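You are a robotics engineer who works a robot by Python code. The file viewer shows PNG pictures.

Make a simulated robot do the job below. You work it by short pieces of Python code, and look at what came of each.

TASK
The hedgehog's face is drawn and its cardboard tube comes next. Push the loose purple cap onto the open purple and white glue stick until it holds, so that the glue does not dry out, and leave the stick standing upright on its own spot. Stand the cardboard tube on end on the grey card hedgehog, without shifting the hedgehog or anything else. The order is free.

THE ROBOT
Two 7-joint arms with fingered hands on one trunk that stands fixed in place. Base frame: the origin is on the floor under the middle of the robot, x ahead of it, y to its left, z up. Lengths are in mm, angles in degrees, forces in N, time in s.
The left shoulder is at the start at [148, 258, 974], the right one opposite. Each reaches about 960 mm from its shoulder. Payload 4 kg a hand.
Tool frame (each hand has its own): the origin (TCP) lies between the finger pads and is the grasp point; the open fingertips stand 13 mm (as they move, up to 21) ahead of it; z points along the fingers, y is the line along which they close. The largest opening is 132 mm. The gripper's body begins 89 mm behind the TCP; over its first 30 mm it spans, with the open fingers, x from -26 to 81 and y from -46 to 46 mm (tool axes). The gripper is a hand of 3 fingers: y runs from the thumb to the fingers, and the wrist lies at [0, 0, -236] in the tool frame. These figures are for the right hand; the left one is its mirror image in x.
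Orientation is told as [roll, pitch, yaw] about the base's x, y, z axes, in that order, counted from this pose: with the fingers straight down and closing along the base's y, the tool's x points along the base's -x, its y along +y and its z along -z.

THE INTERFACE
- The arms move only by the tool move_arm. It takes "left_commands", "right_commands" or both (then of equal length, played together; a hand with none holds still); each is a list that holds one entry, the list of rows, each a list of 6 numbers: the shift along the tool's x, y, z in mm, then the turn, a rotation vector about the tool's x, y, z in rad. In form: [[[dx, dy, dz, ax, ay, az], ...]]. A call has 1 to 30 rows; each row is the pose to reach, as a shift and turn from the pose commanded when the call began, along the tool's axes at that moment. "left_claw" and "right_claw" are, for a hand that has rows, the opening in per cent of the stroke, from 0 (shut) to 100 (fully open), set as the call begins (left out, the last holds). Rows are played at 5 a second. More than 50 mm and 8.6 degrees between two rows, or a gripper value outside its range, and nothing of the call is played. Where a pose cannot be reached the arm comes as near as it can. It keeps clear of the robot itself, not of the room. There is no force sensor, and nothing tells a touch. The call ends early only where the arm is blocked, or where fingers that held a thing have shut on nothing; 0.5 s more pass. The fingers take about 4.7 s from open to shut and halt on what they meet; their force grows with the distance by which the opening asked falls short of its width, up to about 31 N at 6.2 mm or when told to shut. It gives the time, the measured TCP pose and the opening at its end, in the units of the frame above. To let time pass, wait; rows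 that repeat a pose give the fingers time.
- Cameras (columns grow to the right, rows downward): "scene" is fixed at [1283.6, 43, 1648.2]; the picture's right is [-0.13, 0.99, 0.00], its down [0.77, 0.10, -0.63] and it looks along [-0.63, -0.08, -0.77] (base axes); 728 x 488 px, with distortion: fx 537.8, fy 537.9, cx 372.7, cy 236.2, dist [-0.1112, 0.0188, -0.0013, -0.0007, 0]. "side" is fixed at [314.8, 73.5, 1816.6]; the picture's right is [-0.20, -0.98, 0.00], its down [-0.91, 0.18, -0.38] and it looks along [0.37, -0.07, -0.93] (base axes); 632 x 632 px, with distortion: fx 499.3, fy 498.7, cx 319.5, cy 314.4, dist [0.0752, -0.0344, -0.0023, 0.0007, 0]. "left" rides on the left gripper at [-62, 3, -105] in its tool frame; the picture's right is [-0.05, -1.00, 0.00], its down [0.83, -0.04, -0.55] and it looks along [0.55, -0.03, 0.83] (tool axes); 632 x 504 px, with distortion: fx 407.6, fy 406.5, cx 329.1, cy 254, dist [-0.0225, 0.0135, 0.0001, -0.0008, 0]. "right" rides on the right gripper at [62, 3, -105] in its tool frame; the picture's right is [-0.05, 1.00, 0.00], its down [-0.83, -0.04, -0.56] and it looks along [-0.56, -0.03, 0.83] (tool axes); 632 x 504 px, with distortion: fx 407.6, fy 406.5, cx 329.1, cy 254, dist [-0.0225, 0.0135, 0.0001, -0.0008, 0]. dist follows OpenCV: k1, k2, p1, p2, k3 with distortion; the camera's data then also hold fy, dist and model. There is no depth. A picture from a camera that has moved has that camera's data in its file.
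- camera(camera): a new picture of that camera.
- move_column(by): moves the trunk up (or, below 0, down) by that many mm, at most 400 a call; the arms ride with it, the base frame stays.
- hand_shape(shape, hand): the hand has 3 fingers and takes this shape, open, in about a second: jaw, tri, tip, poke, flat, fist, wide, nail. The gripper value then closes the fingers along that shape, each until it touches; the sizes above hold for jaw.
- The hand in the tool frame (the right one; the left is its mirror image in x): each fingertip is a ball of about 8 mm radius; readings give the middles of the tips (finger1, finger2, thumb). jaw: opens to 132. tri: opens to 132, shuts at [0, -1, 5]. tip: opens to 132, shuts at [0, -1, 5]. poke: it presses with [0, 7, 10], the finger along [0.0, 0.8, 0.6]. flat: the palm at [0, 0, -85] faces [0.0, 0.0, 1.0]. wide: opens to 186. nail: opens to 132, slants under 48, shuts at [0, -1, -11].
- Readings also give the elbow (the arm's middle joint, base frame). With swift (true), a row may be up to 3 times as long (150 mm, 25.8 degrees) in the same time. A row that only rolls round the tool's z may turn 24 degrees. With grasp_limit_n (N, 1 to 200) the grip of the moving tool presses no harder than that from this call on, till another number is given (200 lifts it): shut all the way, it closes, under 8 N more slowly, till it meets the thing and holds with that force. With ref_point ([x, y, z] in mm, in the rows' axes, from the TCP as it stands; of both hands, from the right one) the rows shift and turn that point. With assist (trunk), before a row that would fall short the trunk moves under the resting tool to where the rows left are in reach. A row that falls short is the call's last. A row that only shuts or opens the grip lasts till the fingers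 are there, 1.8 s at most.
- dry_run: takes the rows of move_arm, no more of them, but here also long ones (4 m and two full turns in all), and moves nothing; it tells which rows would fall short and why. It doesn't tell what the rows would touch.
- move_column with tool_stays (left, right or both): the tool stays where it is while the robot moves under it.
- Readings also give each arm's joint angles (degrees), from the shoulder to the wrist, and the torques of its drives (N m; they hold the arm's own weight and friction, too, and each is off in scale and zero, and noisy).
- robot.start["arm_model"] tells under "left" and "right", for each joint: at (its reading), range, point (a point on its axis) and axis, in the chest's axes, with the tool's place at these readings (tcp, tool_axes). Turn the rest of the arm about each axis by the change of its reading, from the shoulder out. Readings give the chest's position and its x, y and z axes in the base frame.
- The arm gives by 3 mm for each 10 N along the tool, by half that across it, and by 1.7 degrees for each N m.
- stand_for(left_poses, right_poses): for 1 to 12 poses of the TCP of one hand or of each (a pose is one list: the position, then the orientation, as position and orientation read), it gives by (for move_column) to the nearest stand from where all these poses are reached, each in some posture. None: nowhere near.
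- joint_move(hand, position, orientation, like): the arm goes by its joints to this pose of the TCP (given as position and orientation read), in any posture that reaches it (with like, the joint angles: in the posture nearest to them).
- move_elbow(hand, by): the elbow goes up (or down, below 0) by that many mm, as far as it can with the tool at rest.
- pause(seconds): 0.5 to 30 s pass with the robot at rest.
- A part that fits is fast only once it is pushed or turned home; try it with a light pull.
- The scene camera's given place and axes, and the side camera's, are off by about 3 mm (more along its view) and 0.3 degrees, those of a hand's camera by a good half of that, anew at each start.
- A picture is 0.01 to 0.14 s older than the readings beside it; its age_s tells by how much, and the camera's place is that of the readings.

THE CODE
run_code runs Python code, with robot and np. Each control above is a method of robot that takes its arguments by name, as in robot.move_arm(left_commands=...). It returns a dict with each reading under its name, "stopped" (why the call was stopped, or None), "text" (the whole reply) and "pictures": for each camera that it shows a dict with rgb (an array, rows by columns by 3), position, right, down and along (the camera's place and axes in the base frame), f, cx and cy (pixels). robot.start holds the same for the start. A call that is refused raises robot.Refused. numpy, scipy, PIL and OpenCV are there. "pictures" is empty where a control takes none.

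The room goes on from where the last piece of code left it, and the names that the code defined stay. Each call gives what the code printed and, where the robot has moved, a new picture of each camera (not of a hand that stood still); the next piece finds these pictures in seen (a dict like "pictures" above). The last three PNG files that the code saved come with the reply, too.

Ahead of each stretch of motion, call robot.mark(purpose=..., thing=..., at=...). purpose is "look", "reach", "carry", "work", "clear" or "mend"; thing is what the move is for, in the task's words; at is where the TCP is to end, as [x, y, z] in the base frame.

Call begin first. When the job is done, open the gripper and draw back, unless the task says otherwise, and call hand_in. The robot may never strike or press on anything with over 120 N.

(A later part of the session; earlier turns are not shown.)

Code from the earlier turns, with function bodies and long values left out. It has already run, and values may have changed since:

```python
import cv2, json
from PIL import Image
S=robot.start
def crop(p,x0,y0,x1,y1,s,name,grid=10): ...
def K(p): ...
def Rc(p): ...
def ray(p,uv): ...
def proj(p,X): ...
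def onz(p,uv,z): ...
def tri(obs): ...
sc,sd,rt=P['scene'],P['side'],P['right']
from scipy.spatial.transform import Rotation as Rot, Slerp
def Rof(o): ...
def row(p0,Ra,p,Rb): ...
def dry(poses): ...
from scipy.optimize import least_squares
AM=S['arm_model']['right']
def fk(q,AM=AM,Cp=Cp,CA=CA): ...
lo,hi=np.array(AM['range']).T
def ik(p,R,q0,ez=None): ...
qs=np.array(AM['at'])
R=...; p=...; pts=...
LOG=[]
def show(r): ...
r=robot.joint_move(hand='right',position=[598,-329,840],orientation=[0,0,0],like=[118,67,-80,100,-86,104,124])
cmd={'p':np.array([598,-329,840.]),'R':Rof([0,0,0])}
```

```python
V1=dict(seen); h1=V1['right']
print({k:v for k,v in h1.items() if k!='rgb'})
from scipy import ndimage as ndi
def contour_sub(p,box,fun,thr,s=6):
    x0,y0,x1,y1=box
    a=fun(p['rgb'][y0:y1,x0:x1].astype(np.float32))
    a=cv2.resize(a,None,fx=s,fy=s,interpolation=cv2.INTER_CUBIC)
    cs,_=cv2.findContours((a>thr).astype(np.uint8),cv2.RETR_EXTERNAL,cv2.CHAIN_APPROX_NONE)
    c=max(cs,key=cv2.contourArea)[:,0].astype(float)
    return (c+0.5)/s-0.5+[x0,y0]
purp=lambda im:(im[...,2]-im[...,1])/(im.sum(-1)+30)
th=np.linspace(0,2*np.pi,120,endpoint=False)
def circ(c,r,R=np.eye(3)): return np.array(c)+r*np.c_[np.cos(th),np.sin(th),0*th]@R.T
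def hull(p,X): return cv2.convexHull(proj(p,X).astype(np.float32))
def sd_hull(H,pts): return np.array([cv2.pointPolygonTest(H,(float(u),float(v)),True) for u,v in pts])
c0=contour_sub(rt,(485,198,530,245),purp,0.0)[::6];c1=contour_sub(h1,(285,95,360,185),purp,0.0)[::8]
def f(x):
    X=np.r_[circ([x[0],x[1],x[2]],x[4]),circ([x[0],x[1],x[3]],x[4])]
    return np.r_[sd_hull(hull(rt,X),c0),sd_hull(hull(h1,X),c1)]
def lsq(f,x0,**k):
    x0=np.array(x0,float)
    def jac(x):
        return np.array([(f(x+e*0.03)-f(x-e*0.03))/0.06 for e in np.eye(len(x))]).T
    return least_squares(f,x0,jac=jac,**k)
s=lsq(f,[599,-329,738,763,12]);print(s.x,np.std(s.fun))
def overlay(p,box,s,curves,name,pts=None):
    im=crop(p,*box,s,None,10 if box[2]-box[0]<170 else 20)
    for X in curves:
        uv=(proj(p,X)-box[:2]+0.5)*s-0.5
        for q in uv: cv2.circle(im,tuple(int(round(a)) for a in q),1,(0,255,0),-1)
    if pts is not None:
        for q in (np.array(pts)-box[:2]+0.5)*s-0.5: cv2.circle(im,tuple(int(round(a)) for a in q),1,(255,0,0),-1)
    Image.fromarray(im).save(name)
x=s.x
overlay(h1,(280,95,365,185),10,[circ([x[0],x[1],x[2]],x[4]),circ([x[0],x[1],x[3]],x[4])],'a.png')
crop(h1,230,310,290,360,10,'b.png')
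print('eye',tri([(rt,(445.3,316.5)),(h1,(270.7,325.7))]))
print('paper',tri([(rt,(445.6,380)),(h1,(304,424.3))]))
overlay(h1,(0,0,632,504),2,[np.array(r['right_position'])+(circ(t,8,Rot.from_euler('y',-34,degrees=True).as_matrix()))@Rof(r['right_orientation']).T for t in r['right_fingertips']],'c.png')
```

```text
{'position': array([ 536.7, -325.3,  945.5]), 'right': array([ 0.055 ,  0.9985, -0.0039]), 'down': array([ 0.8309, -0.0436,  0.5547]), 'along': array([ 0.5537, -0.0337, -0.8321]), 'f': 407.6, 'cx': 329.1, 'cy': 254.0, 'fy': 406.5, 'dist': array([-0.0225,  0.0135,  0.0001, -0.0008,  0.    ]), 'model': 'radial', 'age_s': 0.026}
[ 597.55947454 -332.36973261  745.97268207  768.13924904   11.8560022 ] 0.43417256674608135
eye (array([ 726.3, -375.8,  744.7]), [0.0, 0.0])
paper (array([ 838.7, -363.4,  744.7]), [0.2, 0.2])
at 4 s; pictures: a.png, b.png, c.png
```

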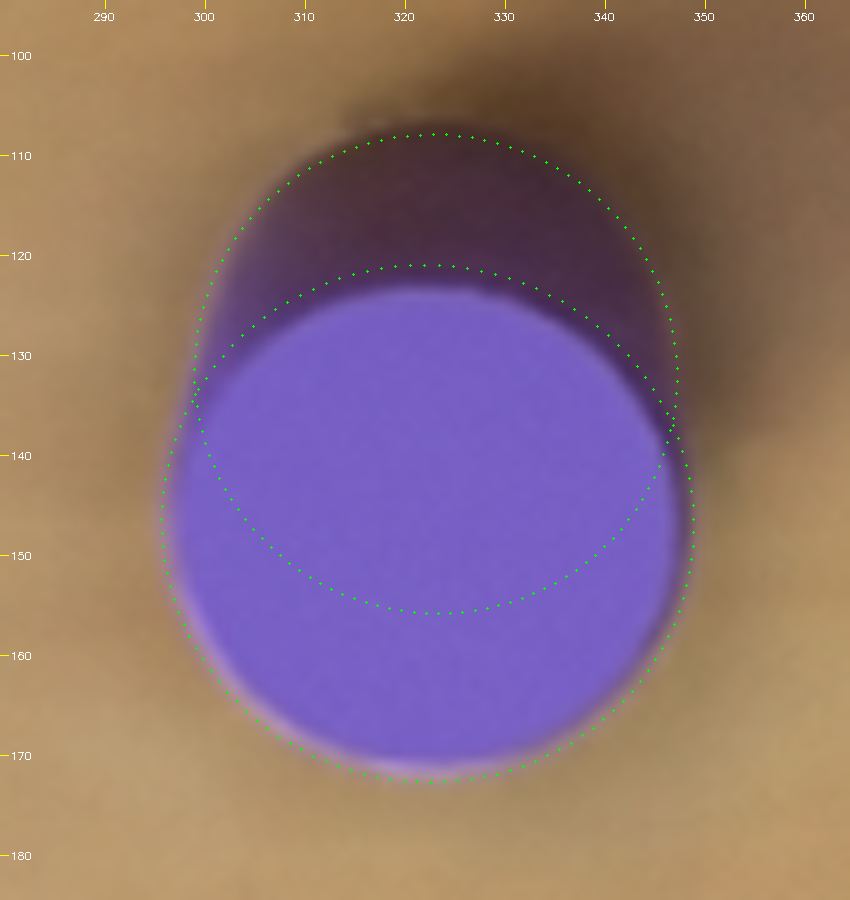

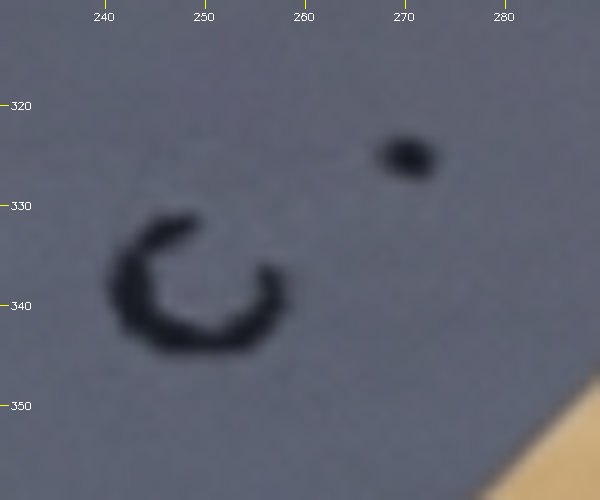

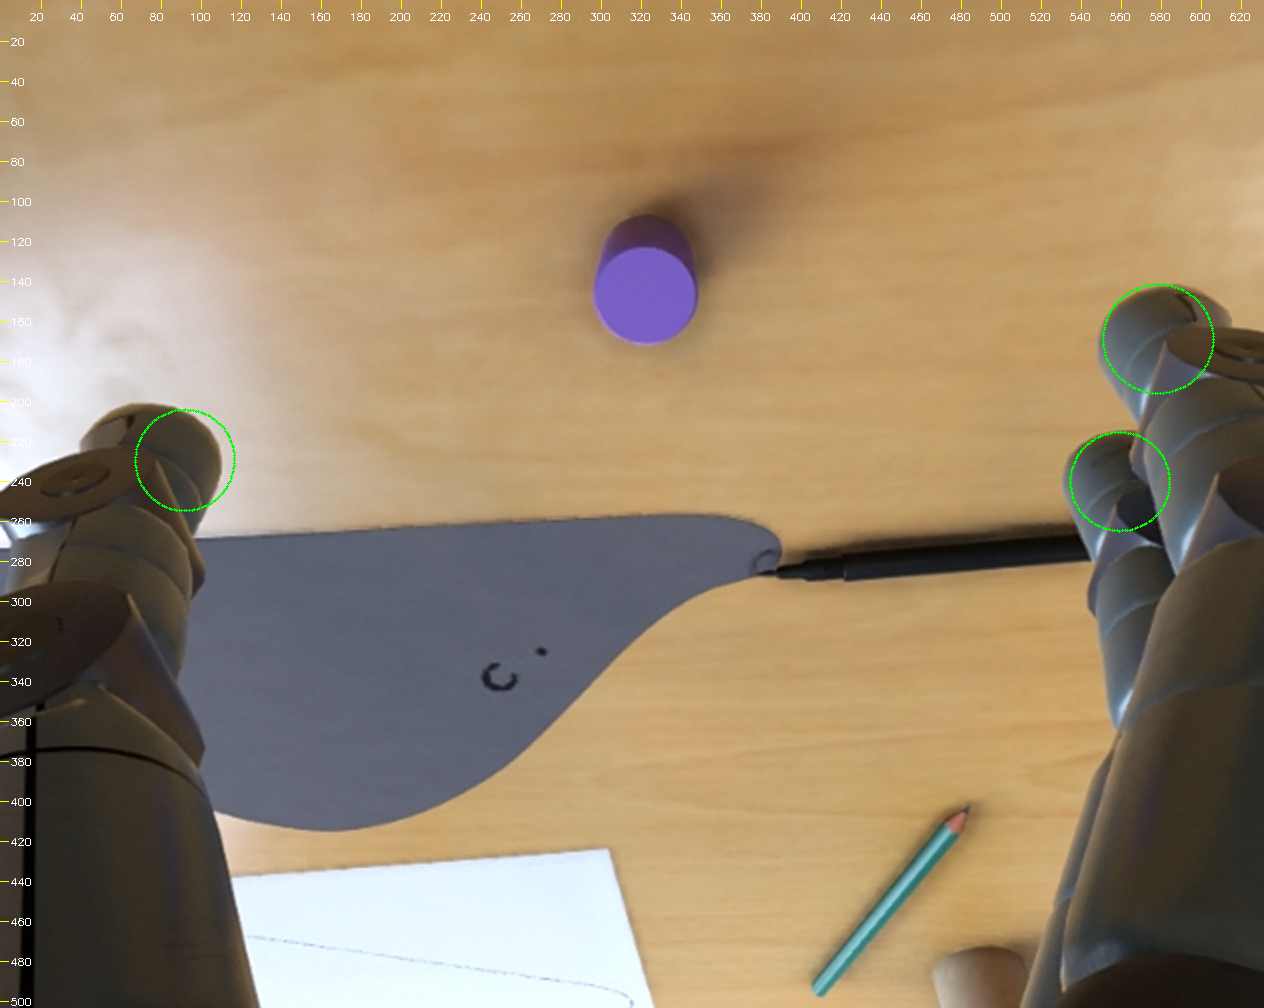

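```python
from scipy.interpolate import PchipInterpolator
def plan(way,n,o=None,ease=True):
    pts=np.array([cmd['p']]+[np.array(w,float) for w in way])
    Rb=cmd['R'] if o is None else (Rof(o) if np.ndim(o)==1 else o)
    d=np.r_[0,np.cumsum(np.linalg.norm(np.diff(pts,axis=0),axis=1)+1e-6)];d/=d[-1]
    I=PchipInterpolator(d,pts);sl=Slerp([0,1],Rot.from_matrix([cmd['R'],Rb]))
    t=np.arange(1,n+1)/n
    if ease: t=0.25*t+0.75*(0.5-0.5*np.cos(np.pi*t))
    t=np.clip(t,0,1)
    return [(I(a),sl(a).as_matrix()) for a in t]
def go(poses,claw=None,dryonly=False,**k):
    rows=[row(cmd['p'],cmd['R'],p,R) for p,R in poses]
    if dryonly: print(robot.dry_run(right_commands=[rows])['text']);return
    if claw is not None: k['right_claw']=claw
    r=robot.move_arm(right_commands=[rows],**k)
    cmd['p'],cmd['R']=np.array(poses[-1][0]),poses[-1][1]
    r['cmd']=cmd['p'].copy();show(r);print('cmd',cmd['p'].round(1), list(r['pictures']))
    ex=[l for l in r['text'].split('\n') if not l.startswith(('left_','right_','chest','time_s','trunk'))]
    print(ex)
    return r
r=go(plan([[598,-332.5,771]],13),claw=34)
```

```text
stopped None
time_s 6.7
right_position [598.5, -331.3, 771.3]
right_orientation [-0.2, 0.1, -0.3]
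right_gripper_width 44.9
right_fingertips [[12.8, 30.3, 4.3], [-11.7, 30.4, 5.8], [0.2, -32.2, 4.5]]
right_joint angles [109.0, 68.3, -77.9, 101.9, -91.0, 96.9, 123.5]
right_joint torques [13.73, 2.32, 7.55, 1.17, 0.64, -0.16, 0.0]
right_elbow [302.6, -562.8, 970.3]
chest position [115.9, 0.0, 990.7]
cmd [ 598.  -332.5  771. ] []
["right joints allow a turn about the tool's z of: [50.0, -290.0]"]
at 7 s; pictures: scene, right, side
```

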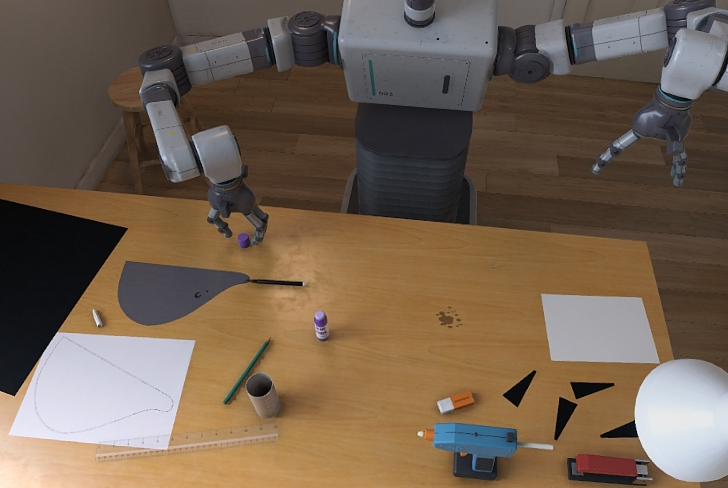

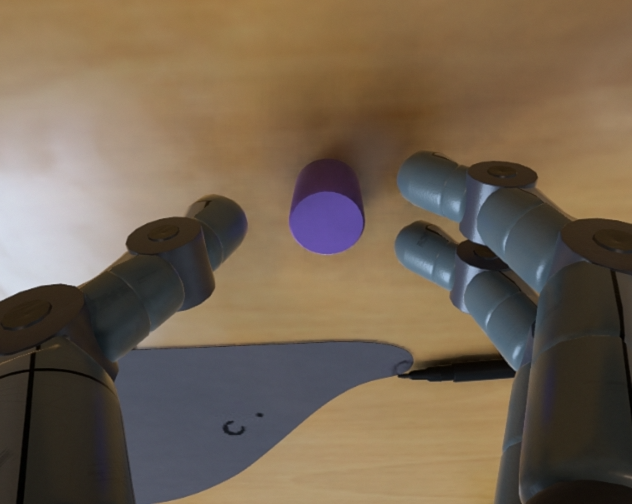

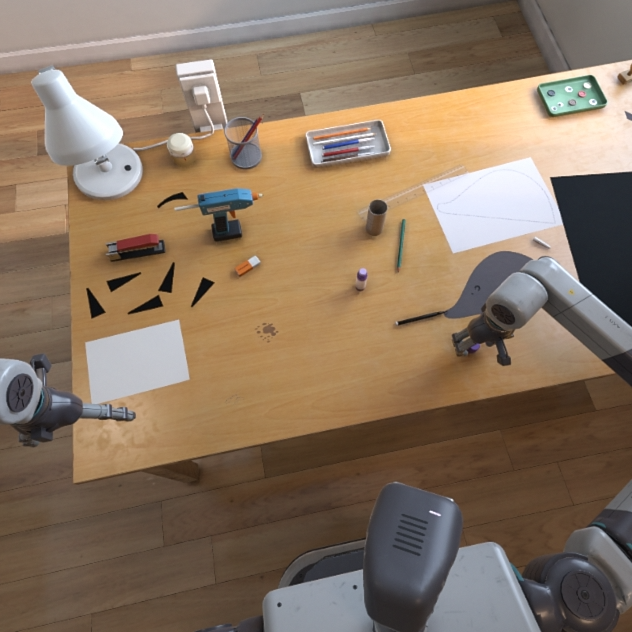

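```python
V2=dict(seen); h2=V2['right']; r2=r
def edges(p,X,sel=None,w=4,minv=3):
    # strongest colour edge along the normal of the projected curve X
    uv=proj(p,X); t=np.gradient(uv,axis=0); n=np.c_[t[:,1],-t[:,0]]; n/=np.linalg.norm(n,axis=1)[:,None]
    im=p['rgb'].astype(float); ss=np.arange(-w,w+.01,0.1); out=[]
    for i in range(len(uv)):
        if sel is not None and not sel[i]: continue
        q=uv[i]+ss[:,None]*n[i]
        v=np.array([ndi.map_coordinates(im[...,c],[q[:,1],q[:,0]],order=1) for c in range(3)])
        g=np.linalg.norm(ndi.gaussian_filter1d(v,6,axis=1,order=1,mode='nearest'),axis=0)*10
        j=g.argmax()
        if g[j]>minv and 2<j<len(ss)-3: out.append(q[j])
    return np.array(out)
x=np.array([597.8,-332.4,745,768,11.3])
for it in range(3):
    E=[]
    for p in (rt,h1,h2):
        d=p['position'][:2]-x[:2]; near=np.cos(th-np.arctan2(d[1],d[0]))>0.35
        E.append((p,edges(p,circ([x[0],x[1],x[3]],x[4]),w=4-it),edges(p,circ([x[0],x[1],x[2]],x[4]),near,w=4-it)))
    f=lambda x:np.concatenate([np.r_[sd_hull(hull(p,circ([x[0],x[1],x[3]],x[4])),a),sd_hull(hull(p,circ([x[0],x[1],x[2]],x[4])),b)] for p,a,b in E])
    s=lsq(f,x,loss='soft_l1',f_scale=0.5);x=s.x;print(x.round(2),np.std(s.fun))
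for p,a,b in E:
    print(lsq(lambda y:np.r_[sd_hull(hull(p,circ([y[0],y[1],y[3]],x[4])),a),sd_hull(hull(p,circ([y[0],y[1],y[2]],x[4])),b)],x[:4],loss='soft_l1',f_scale=0.5).x.round(2))
capx=x.copy();capE=E
def sph(p,c,r):
    d=np.array(c)-p['position'];L=np.linalg.norm(d);d/=L
    a=np.cross(d,[0.1,0.9,0.2]);a/=np.linalg.norm(a);b=np.cross(d,a)
    return circ(np.array(c)-d*r*r/L,r*np.sqrt(1-r*r/L/L),np.c_[a,b,d])
def tips(r): return np.array(r['right_position'])+np.array(r['right_fingertips'])@Rof(r['right_orientation']).T
print(tips(r))
overlay(h2,(170,130,480,300),4,[circ([x[0],x[1],x[2]],x[4]),circ([x[0],x[1],x[3]],x[4])]+[sph(h2,t,8) for t in tips(r)],'a.png')
print('eye',tri([(rt,(445.3,316.5)),(h1,(270.3,325.3)),(h2,(259.3,414.5))]),tri([(h1,(270.3,325.3)),(h2,(259.3,414.5))]))
overlay(V2['scene'],(195,175,285,260),10,[circ([x[0],x[1],x[2]],x[4]),circ([x[0],x[1],x[3]],x[4])]+[sph(sc,t,8) for t in tips(r)],'b.png')
```

```text
[ 597.01 -332.87  743.85  768.04   11.22] 1.0921074308342162
[ 597.02 -333.    741.92  767.83   11.2 ] 1.2316882110527017
[ 596.95 -332.98  741.92  767.95   11.21] 0.9585165977233349
[ 596.62 -332.99  744.71  769.75]
[ 597.28 -332.69  741.87  768.67]
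[ 597.32 -333.25  739.8   766.76]
[[ 585.85107574 -300.94854904  766.91660637]
 [ 610.34858022 -300.98205413  765.37350819]
 [ 598.12366614 -363.51398287  766.91278214]]
eye (array([ 726.1, -376.3,  743.8]), [1.0, 0.4, 1.4]) (array([ 731.5, -378. ,  738.7]), [0.5, 0.5])
at 7 s; pictures: a.png, b.png
```

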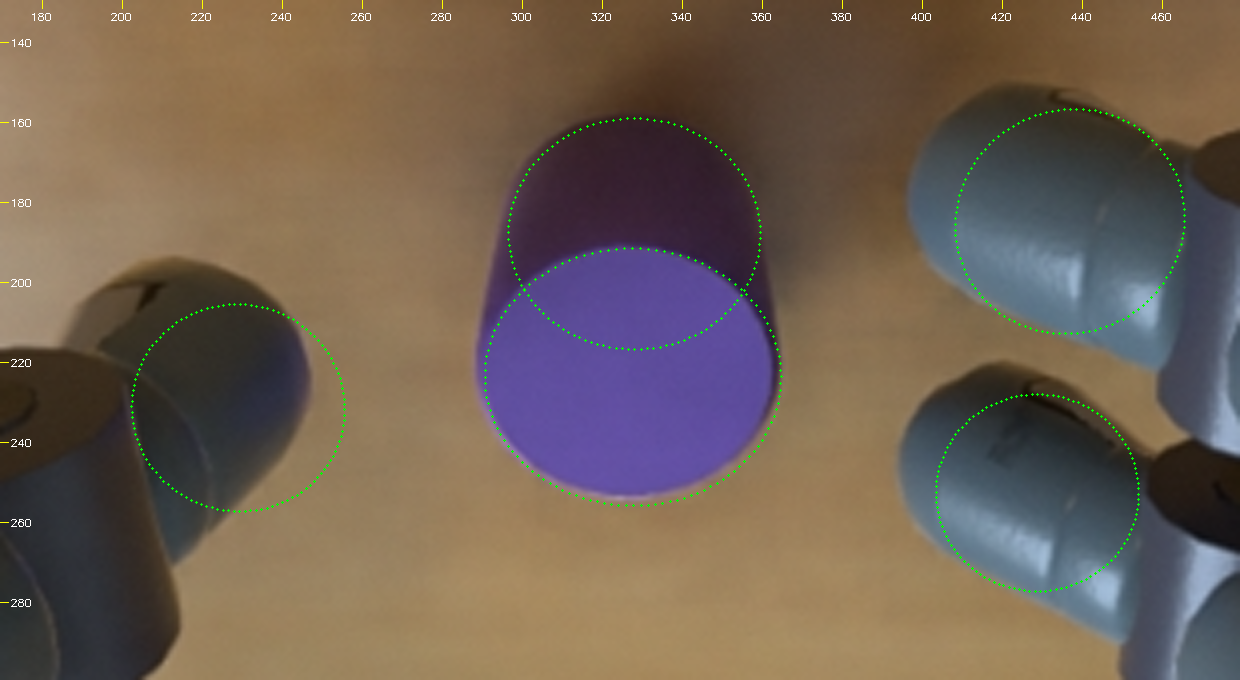

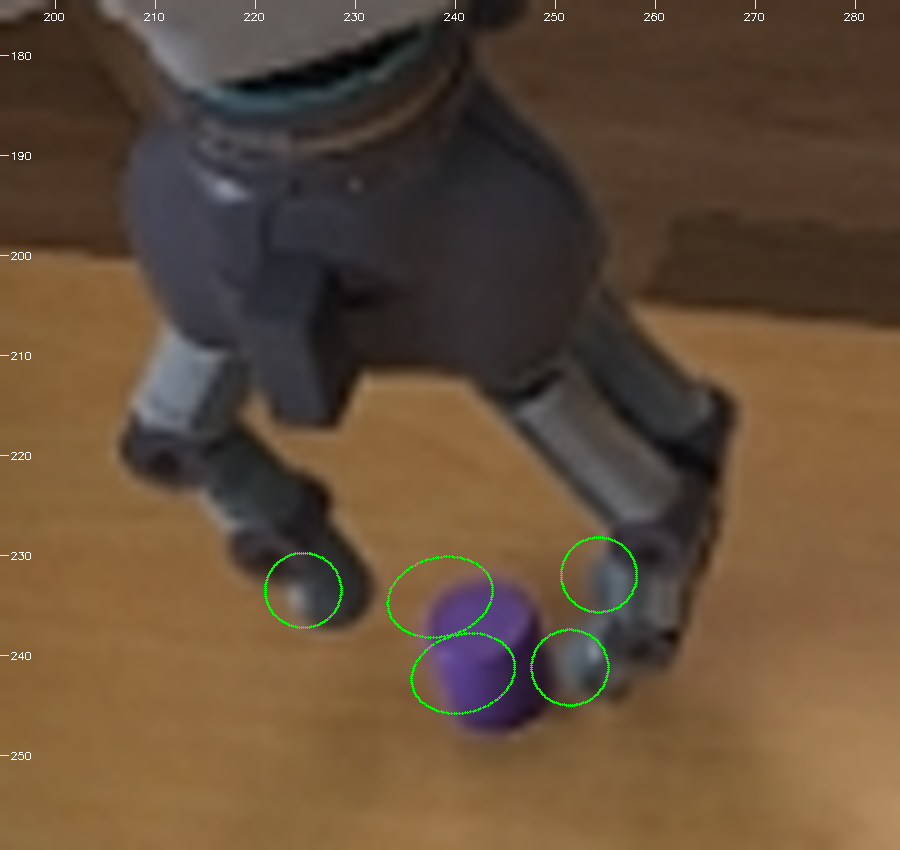

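```python
r=go(plan([cmd['p']+[-0.3,-0.7,-9.3]],3))
r=go([(cmd['p'],cmd['R'])],claw=0,grasp_limit_n=20)
```

```text
stopped None
time_s 7.6
right_position [598.3, -332.6, 761.5]
right_orientation [-0.2, 0.1, -0.3]
right_gripper_width 44.9
right_fingertips [[12.8, 30.3, 4.3], [-11.7, 30.4, 5.8], [0.2, -32.2, 4.5]]
right_joint angles [108.2, 68.5, -78.2, 102.0, -91.6, 95.9, 123.3]
right_joint torques [13.83, 1.24, 7.96, 0.04, 0.69, -0.21, -0.04]
right_elbow [301.1, -564.1, 964.0]
chest position [115.9, 0.0, 990.7]
cmd [ 597.7 -333.2  761.7] []
["right joints allow a turn about the tool's z of: [50.0, -290.0]"]
stopped None
time_s 9.7
right_position [598.4, -332.4, 761.6]
right_orientation [-0.2, 0.1, -0.3]
right_gripper_width 15.1
right_fingertips [[12.7, 12.0, 3.9], [-11.8, 17.1, 5.4], [0.0, -15.7, 3.9]]
right_joint angles [108.2, 68.5, -78.1, 101.9, -91.5, 95.9, 123.3]
right_joint torques [14.07, 2.41, 7.68, 0.31, 0.74, -0.18, 0.07]
right_elbow [301.1, -564.1, 964.0]
chest position [115.9, 0.0, 990.7]
cmd [ 597.7 -333.2  761.7] []
["right joints allow a turn about the tool's z of: [50.0, -290.0]"]
at 10 s; pictures: scene, right, side
```

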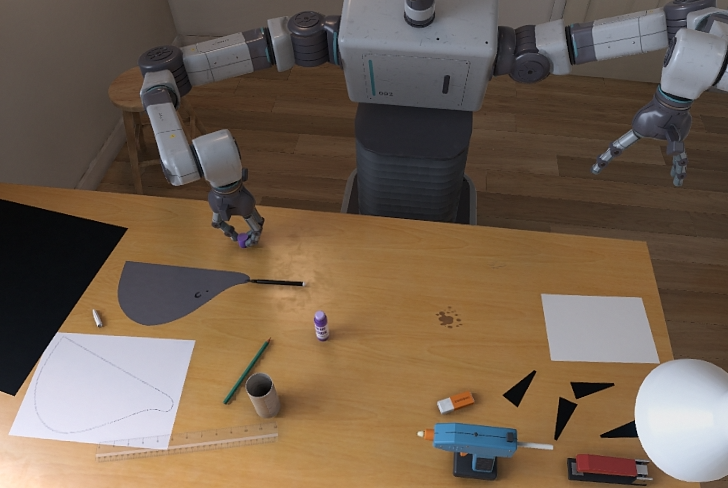

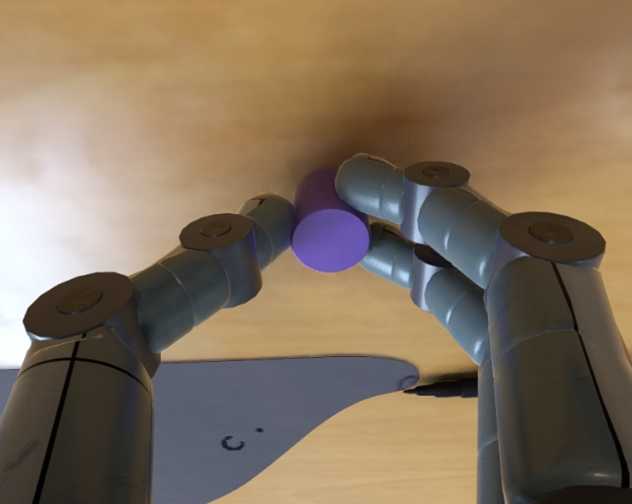

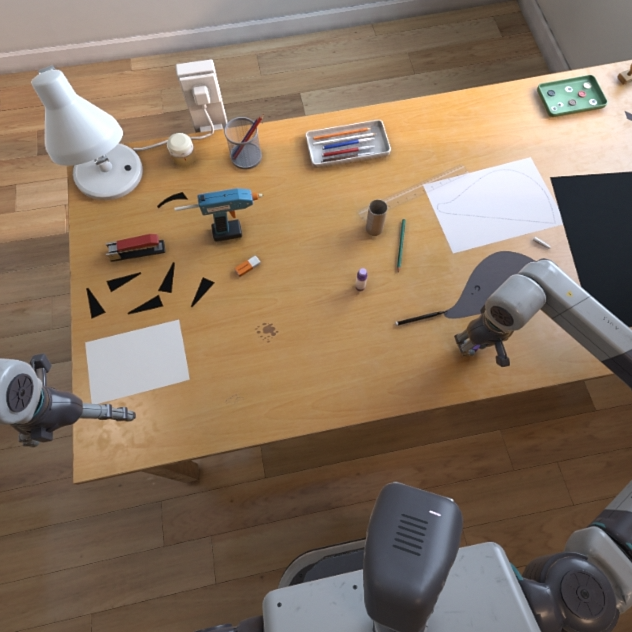

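```python
V3=dict(seen); h3=V3['right']; r3=r
def avgpic(name='right',n=4):
    ps=[robot.camera(camera=name)['pictures'][name] for _ in range(n)]
    p=dict(ps[-1]);p['rgb']=np.clip(np.mean([q['rgb'].astype(float) for q in ps],0)+0.5,0,255).astype(np.uint8);return p
h3=avgpic()
def fitcirc(p,c,r,sel=None,free=(0,1,2),ws=(5,3,2),R=np.eye(3),minv=3):
    x=np.r_[c,r].astype(float);free=list(free)
    for w in ws:
        e=edges(p,circ(x[:3],x[3],R),sel,w=w,minv=minv)
        def f(y):
            z=x.copy();z[free]=y;return sd_hull(hull(p,circ(z[:3],z[3],R)),e)
        s=lsq(f,x[free],loss='soft_l1',f_scale=0.4);x[free]=s.x
    return x,e,np.std(s.fun)
for p in (h1,h2,h3):
    x,e,sg=fitcirc(p,[597.3,-333.2,766.8],11.2);print(x.round(2),sg)
def bright(p,g=0.6):
    q=dict(p);q['rgb']=(255*(p['rgb']/255.)**g).astype(np.uint8);return q
overlay(bright(h3),(270,145,400,285),7,[circ(x[:3],x[3]),circ(x[:3]-[0,0,26],11.4)],'a.png',e)
crop(bright(h3),270,145,400,285,7,'b.png')
crop(bright(h2),270,135,400,275,7,'c.png')
```

```text
[ 597.3  -332.56  769.65   11.2 ] 0.4093217951949956
[ 598.09 -333.47  765.03   11.2 ] 0.5111431755032361
[ 599.65 -332.43  765.46   11.2 ] 0.5147007887563959
at 10 s; pictures: a.png, b.png, c.png
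```

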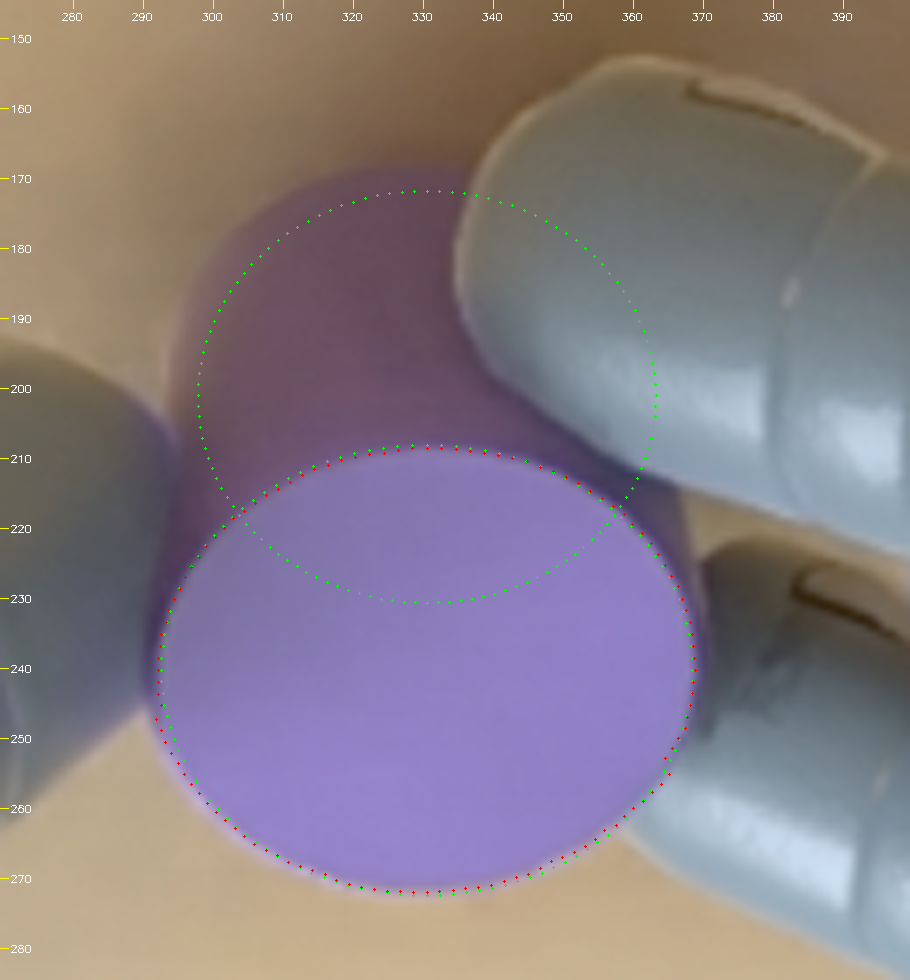

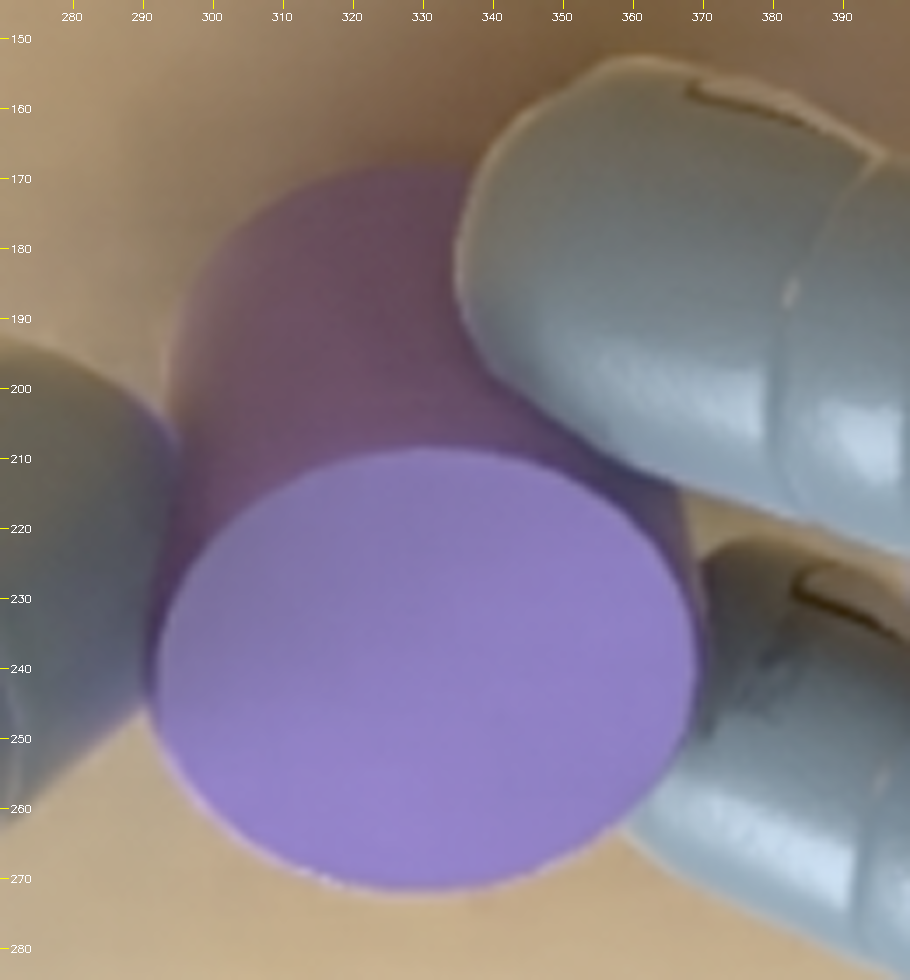

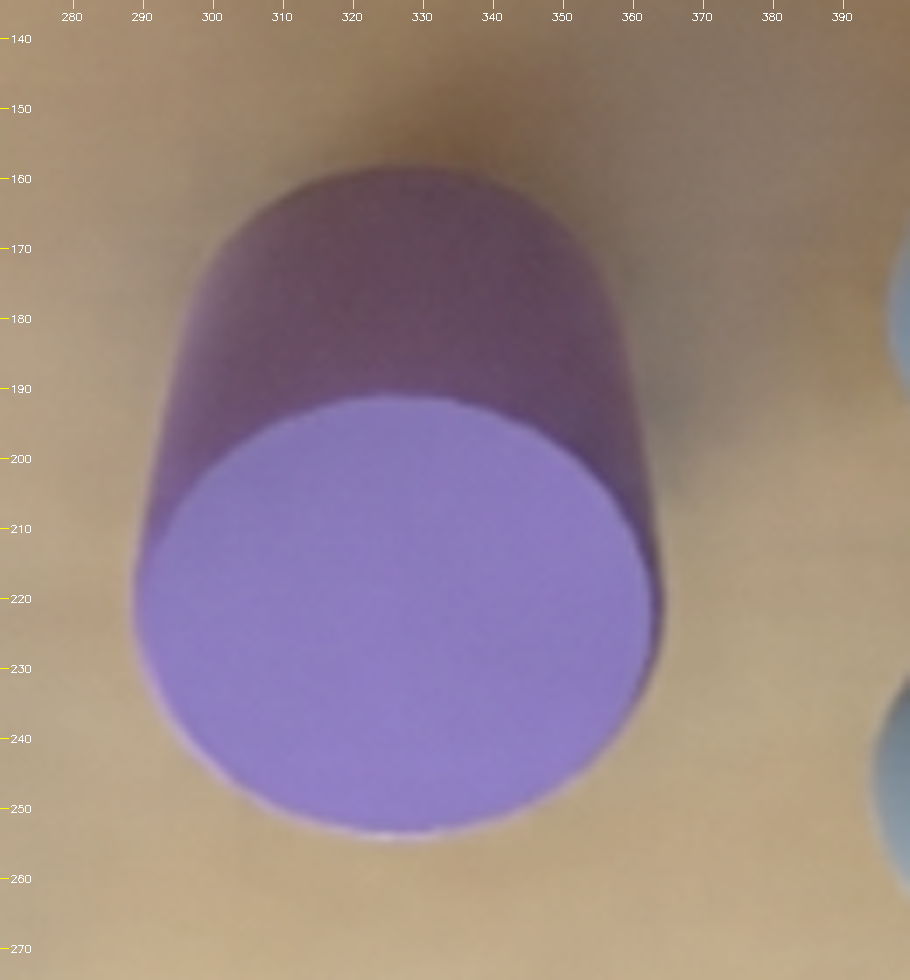

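```python
# table height by photometric match of hand views
def ortho(p,z,xr,yr,st=0.5):
    X,Y=np.meshgrid(np.arange(*xr,st),np.arange(*yr,st),indexing='ij')
    uv=proj(p,np.c_[X.ravel(),Y.ravel(),np.full(X.size,z)]).astype(np.float32)
    return cv2.remap(p['rgb'],uv[:,0].reshape(X.shape),uv[:,1].reshape(X.shape),cv2.INTER_LINEAR)
def blobc(p,uv,w=6):
    u,v=int(round(uv[0])),int(round(uv[1]));g=p['rgb'][v-w:v+w+1,u-w:u+w+1].astype(float).mean(-1);a=np.median(g)-g;a=np.clip(a-0.3*a.max(),0,None)
    yy,xx=np.mgrid[-w:w+1,-w:w+1];return (u+(a*xx).sum()/a.sum(),v+(a*yy).sum()/a.sum())
eo=[(rt,blobc(rt,(445.3,316.5),4)),(h1,blobc(h1,(270.3,325.3))),(h2,blobc(h2,(259.3,414.5))),(h3,blobc(h3,(259.5,430)))]
print([e[1] for e in eo])
for i,j in[(0,1),(0,2),(0,3),(1,2),(1,3)]: print(i,j,tri([eo[i],eo[j]]))
def cylmodel(p,top,ax,H,rtop,rout,cham=0.5):
    ax=np.array(ax,float);ax/=np.linalg.norm(ax)
    d=p['position']-top;a=d-ax*(d@ax);L=np.linalg.norm(a);a/=L;R=np.c_[a,np.cross(ax,a),ax]
    ang=np.arccos(rout/L);ss=np.linspace(2,H-1,30)
    side=[np.array(top)-ss[:,None]*ax+rout*(R@[np.cos(ang),sg*np.sin(ang),0]) for sg in(1,-1)]
    tt=np.linspace(-ang,ang,60)
    bot=np.array(top)-H*ax+rout*np.c_[np.cos(tt),np.sin(tt),0*tt]@R.T
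    return [circ(top,rtop,R),bot]+side
def dcurve(p,X,e):
    if len(e)==0: return np.zeros(0)
    uv=proj(p,X);t=np.gradient(uv,axis=0);n=np.c_[t[:,1],-t[:,0]];n/=np.linalg.norm(n,axis=1)[:,None]
    j=np.linalg.norm(e[:,None]-uv[None],axis=2).argmin(1);return ((e-uv[j])*n[j]).sum(1)
def fitmodel(p,model,x0,ok=None,ws=(5,3,2),minv=1.5):
    x=np.array(x0,float)
    for w in ws:
        E=[edges(p,X,None if ok is None else ok(i,proj(p,X)),w=w,minv=minv) for i,X in enumerate(model(x))]
        s=lsq(lambda y:np.concatenate([dcurve(p,X,e) for X,e in zip(model(y),E)]),x,loss='soft_l1',f_scale=0.4);x=s.x
    return x,np.concatenate([e for e in E if len(e)]),np.std(s.fun)
ZT=763.5
for p in (h1,h2):
    m=lambda y:cylmodel(p,np.array([y[0],y[1],ZT]),[0,0,1],y[2],y[3],y[4])
    x,e,sg=fitmodel(p,m,[599,-333.3,26,11.4,11.8]);print(x.round(2),sg)
capdim=x[2:].copy()
overlay(bright(h2),(270,135,400,275),7,m(x),'b.png',e)
m=lambda y:cylmodel(h3,y[:3],[y[3]/57.3,y[4]/57.3,1],*capdim)
okc=lambda i,uv:[np.ones(len(uv),bool),uv[:,0]<333,(uv[:,0]<330)&(uv[:,1]<201)|(uv[:,0]>330)&(uv[:,1]>216)&(uv[:,1]<223),(uv[:,0]<330)&(uv[:,1]<201)|(uv[:,0]>330)&(uv[:,1]>216)&(uv[:,1]<223)][i]
x,e,sg=fitmodel(h3,m,[600.5,-332.4,764,2,2],okc);print(x.round(2),sg)
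overlay(bright(h3),(270,145,400,285),7,m(x),'a.png',e)
```

```text
[(np.float64(445.3742177722153), np.float64(316.447642886942)), (np.float64(270.4392277596049), np.float64(325.3597588352255)), (np.float64(259.3045248868778), np.float64(414.5634615384615)), (np.float64(259.1851223165252), np.float64(429.6756864702946))]
0 1 (array([ 725.8, -375.9,  745. ]), [0.1, 0.1])
0 2 (array([ 725.4, -376.3,  744.1]), [1.1, 1.1])
0 3 (array([ 726.6, -375.8,  743.7]), [0.5, 0.5])
1 2 (array([ 731.5, -378. ,  738.7]), [0.5, 0.5])
1 3 (array([ 728.7, -376.7,  741.8]), [0.0, 0.0])
[ 599.43 -332.81   28.56   11.59   11.64] 0.47263416742885
[ 598.96 -333.53   26.02   11.35   11.96] 0.4247373881994055
[ 599.67 -332.43  765.49    2.51    1.55] 0.31027406663362334
at 10 s; pictures: b.png, a.png
```

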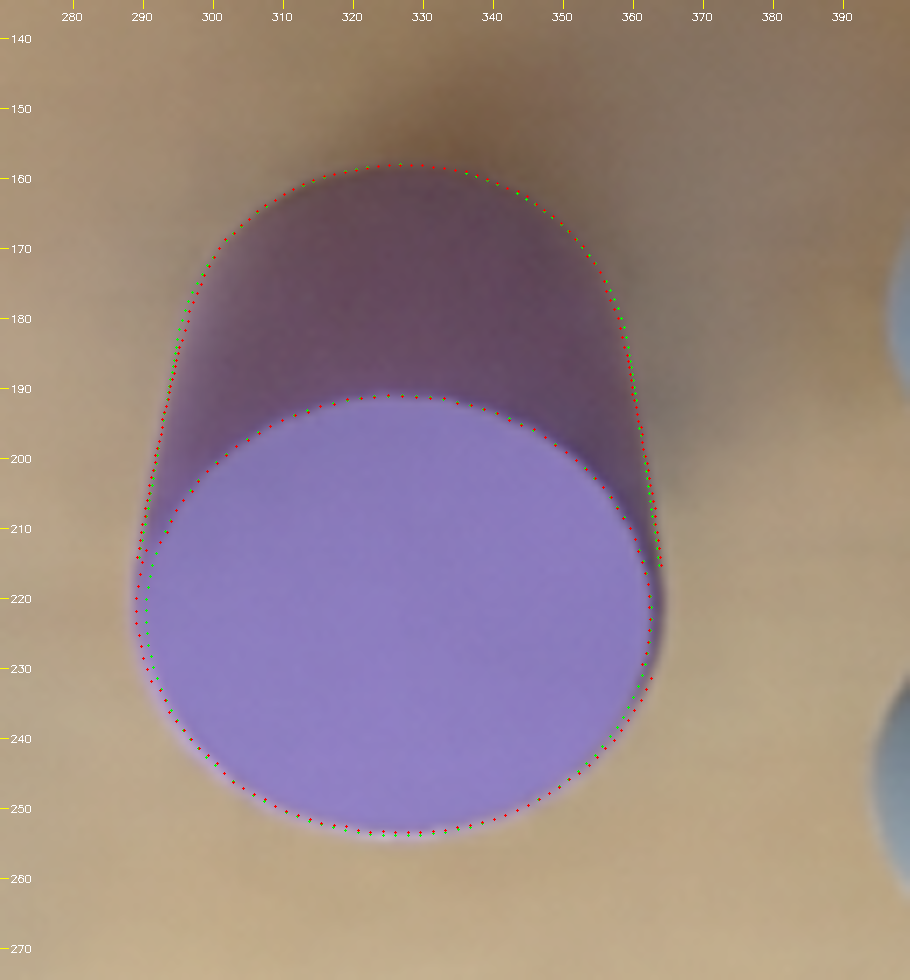

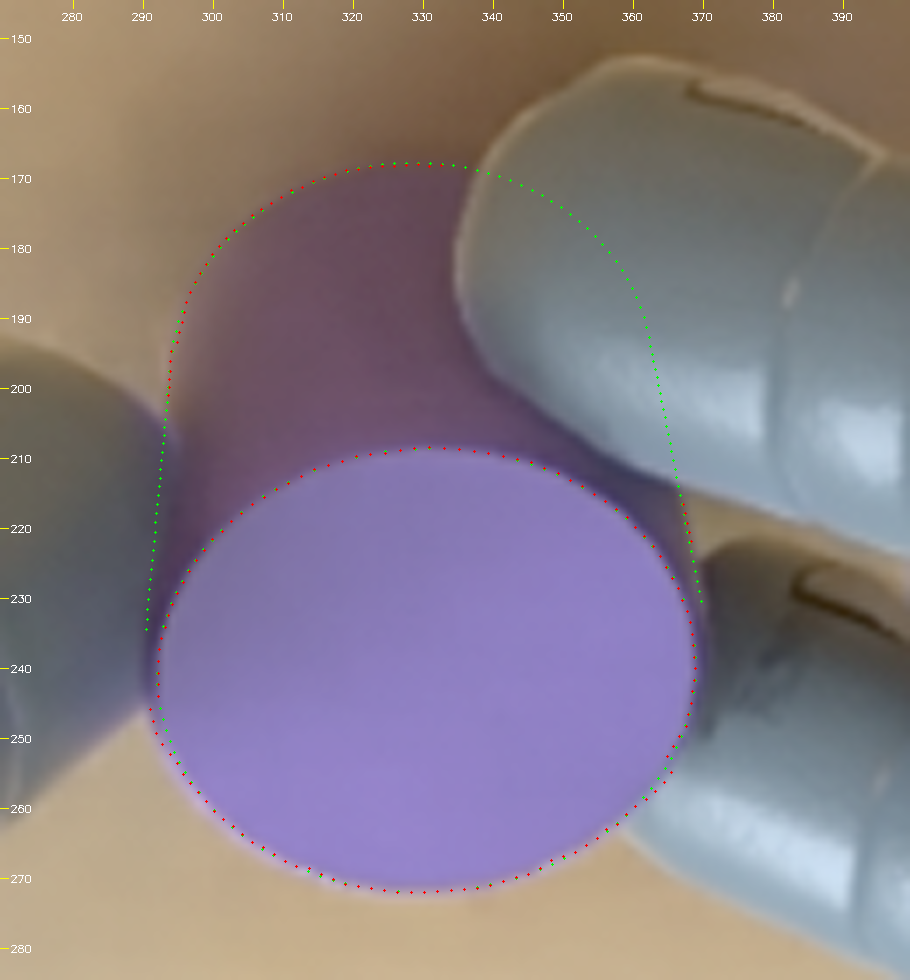

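```python
robot.mark(purpose="carry",thing="loose purple cap",at=[796,-121,850])
pl=plan([[600,-330,790],[650,-250,845],[722,-152,860]],13,o=[1.5,-2.5,0])
go(pl+[(np.array([797,-121,850]),pl[-1][1]),(np.array([797,-121,810]),pl[-1][1])],dryonly=True)
r=go(pl)
```

```text
every row is in reach
right fingertips at the last pose, as now bent (base frame): [[785.0, -109.0, 806.0], [809.0, -104.0, 806.0], [797.0, -137.0, 806.0]]
stopped None
time_s 12.9
right_position [722.2, -150.2, 859.8]
right_orientation [1.1, -2.4, 0.3]
right_gripper_width 11.2
right_fingertips [[11.8, -2.1, -0.9], [-12.4, 19.3, 5.9], [0.0, -12.4, 2.4]]
right_joint angles [118.9, 32.0, -76.9, 71.5, -92.3, 102.7, 129.2]
right_joint torques [21.22, 0.75, 7.31, 1.19, 0.61, -0.26, 0.08]
right_elbow [453.2, -411.9, 1000.7]
chest position [118.3, 1.9, 989.4]
cmd [ 722. -152.  860.] []
["right joints allow a turn about the tool's z of: [40.0, -300.0]"]
at 13 s; pictures: scene, right, side
```

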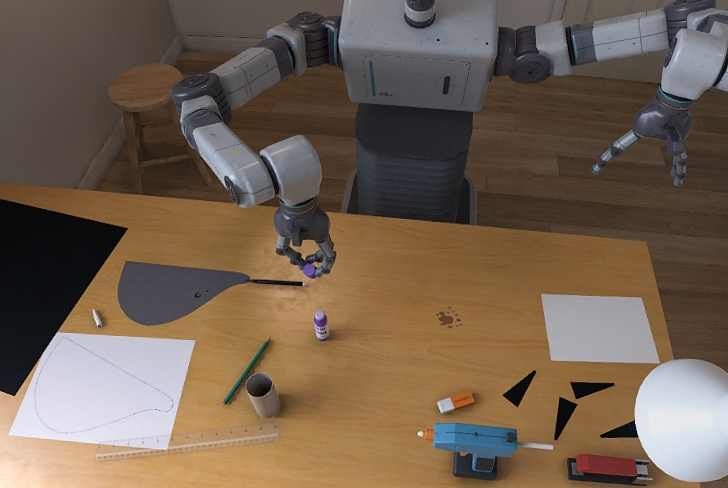

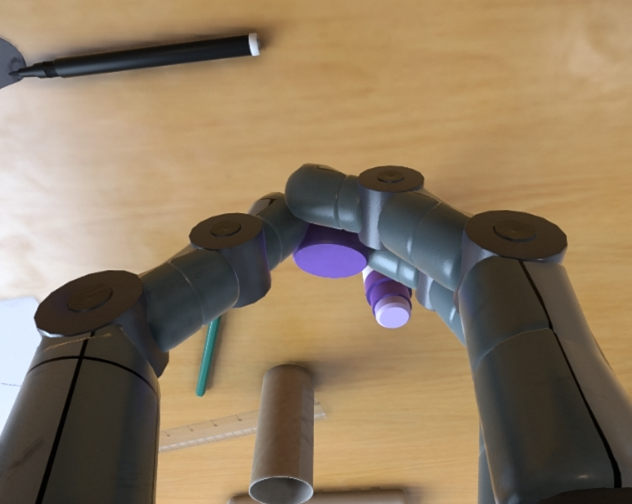

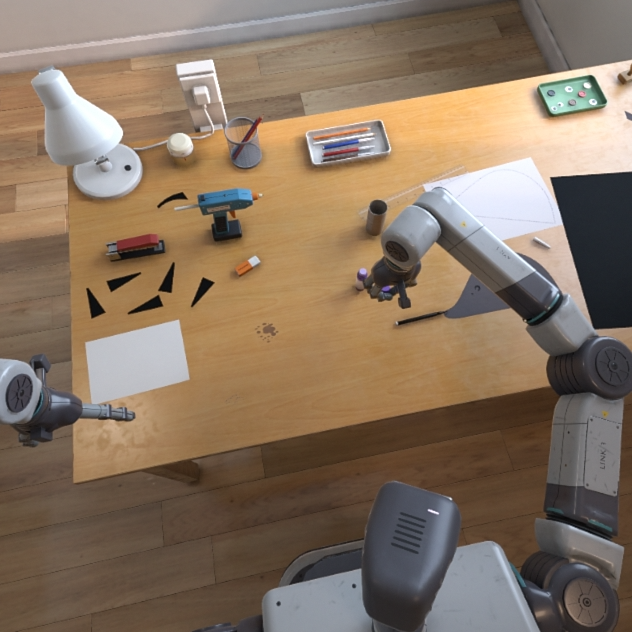

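```python
V4=dict(seen); h4=V4['right']; r4=r
q=robot.camera(camera='right');print(q['text'][:1500])
h4b=q['pictures']['right']
crop(bright(h4),260,150,440,340,6,'a.png')
crop(bright(h4b),260,150,440,340,6,'b.png')
crop(bright(V4['scene']),265,225,355,300,10,'c.png')
```

```text
taken
at 13 s; pictures: a.png, b.png, c.png
```

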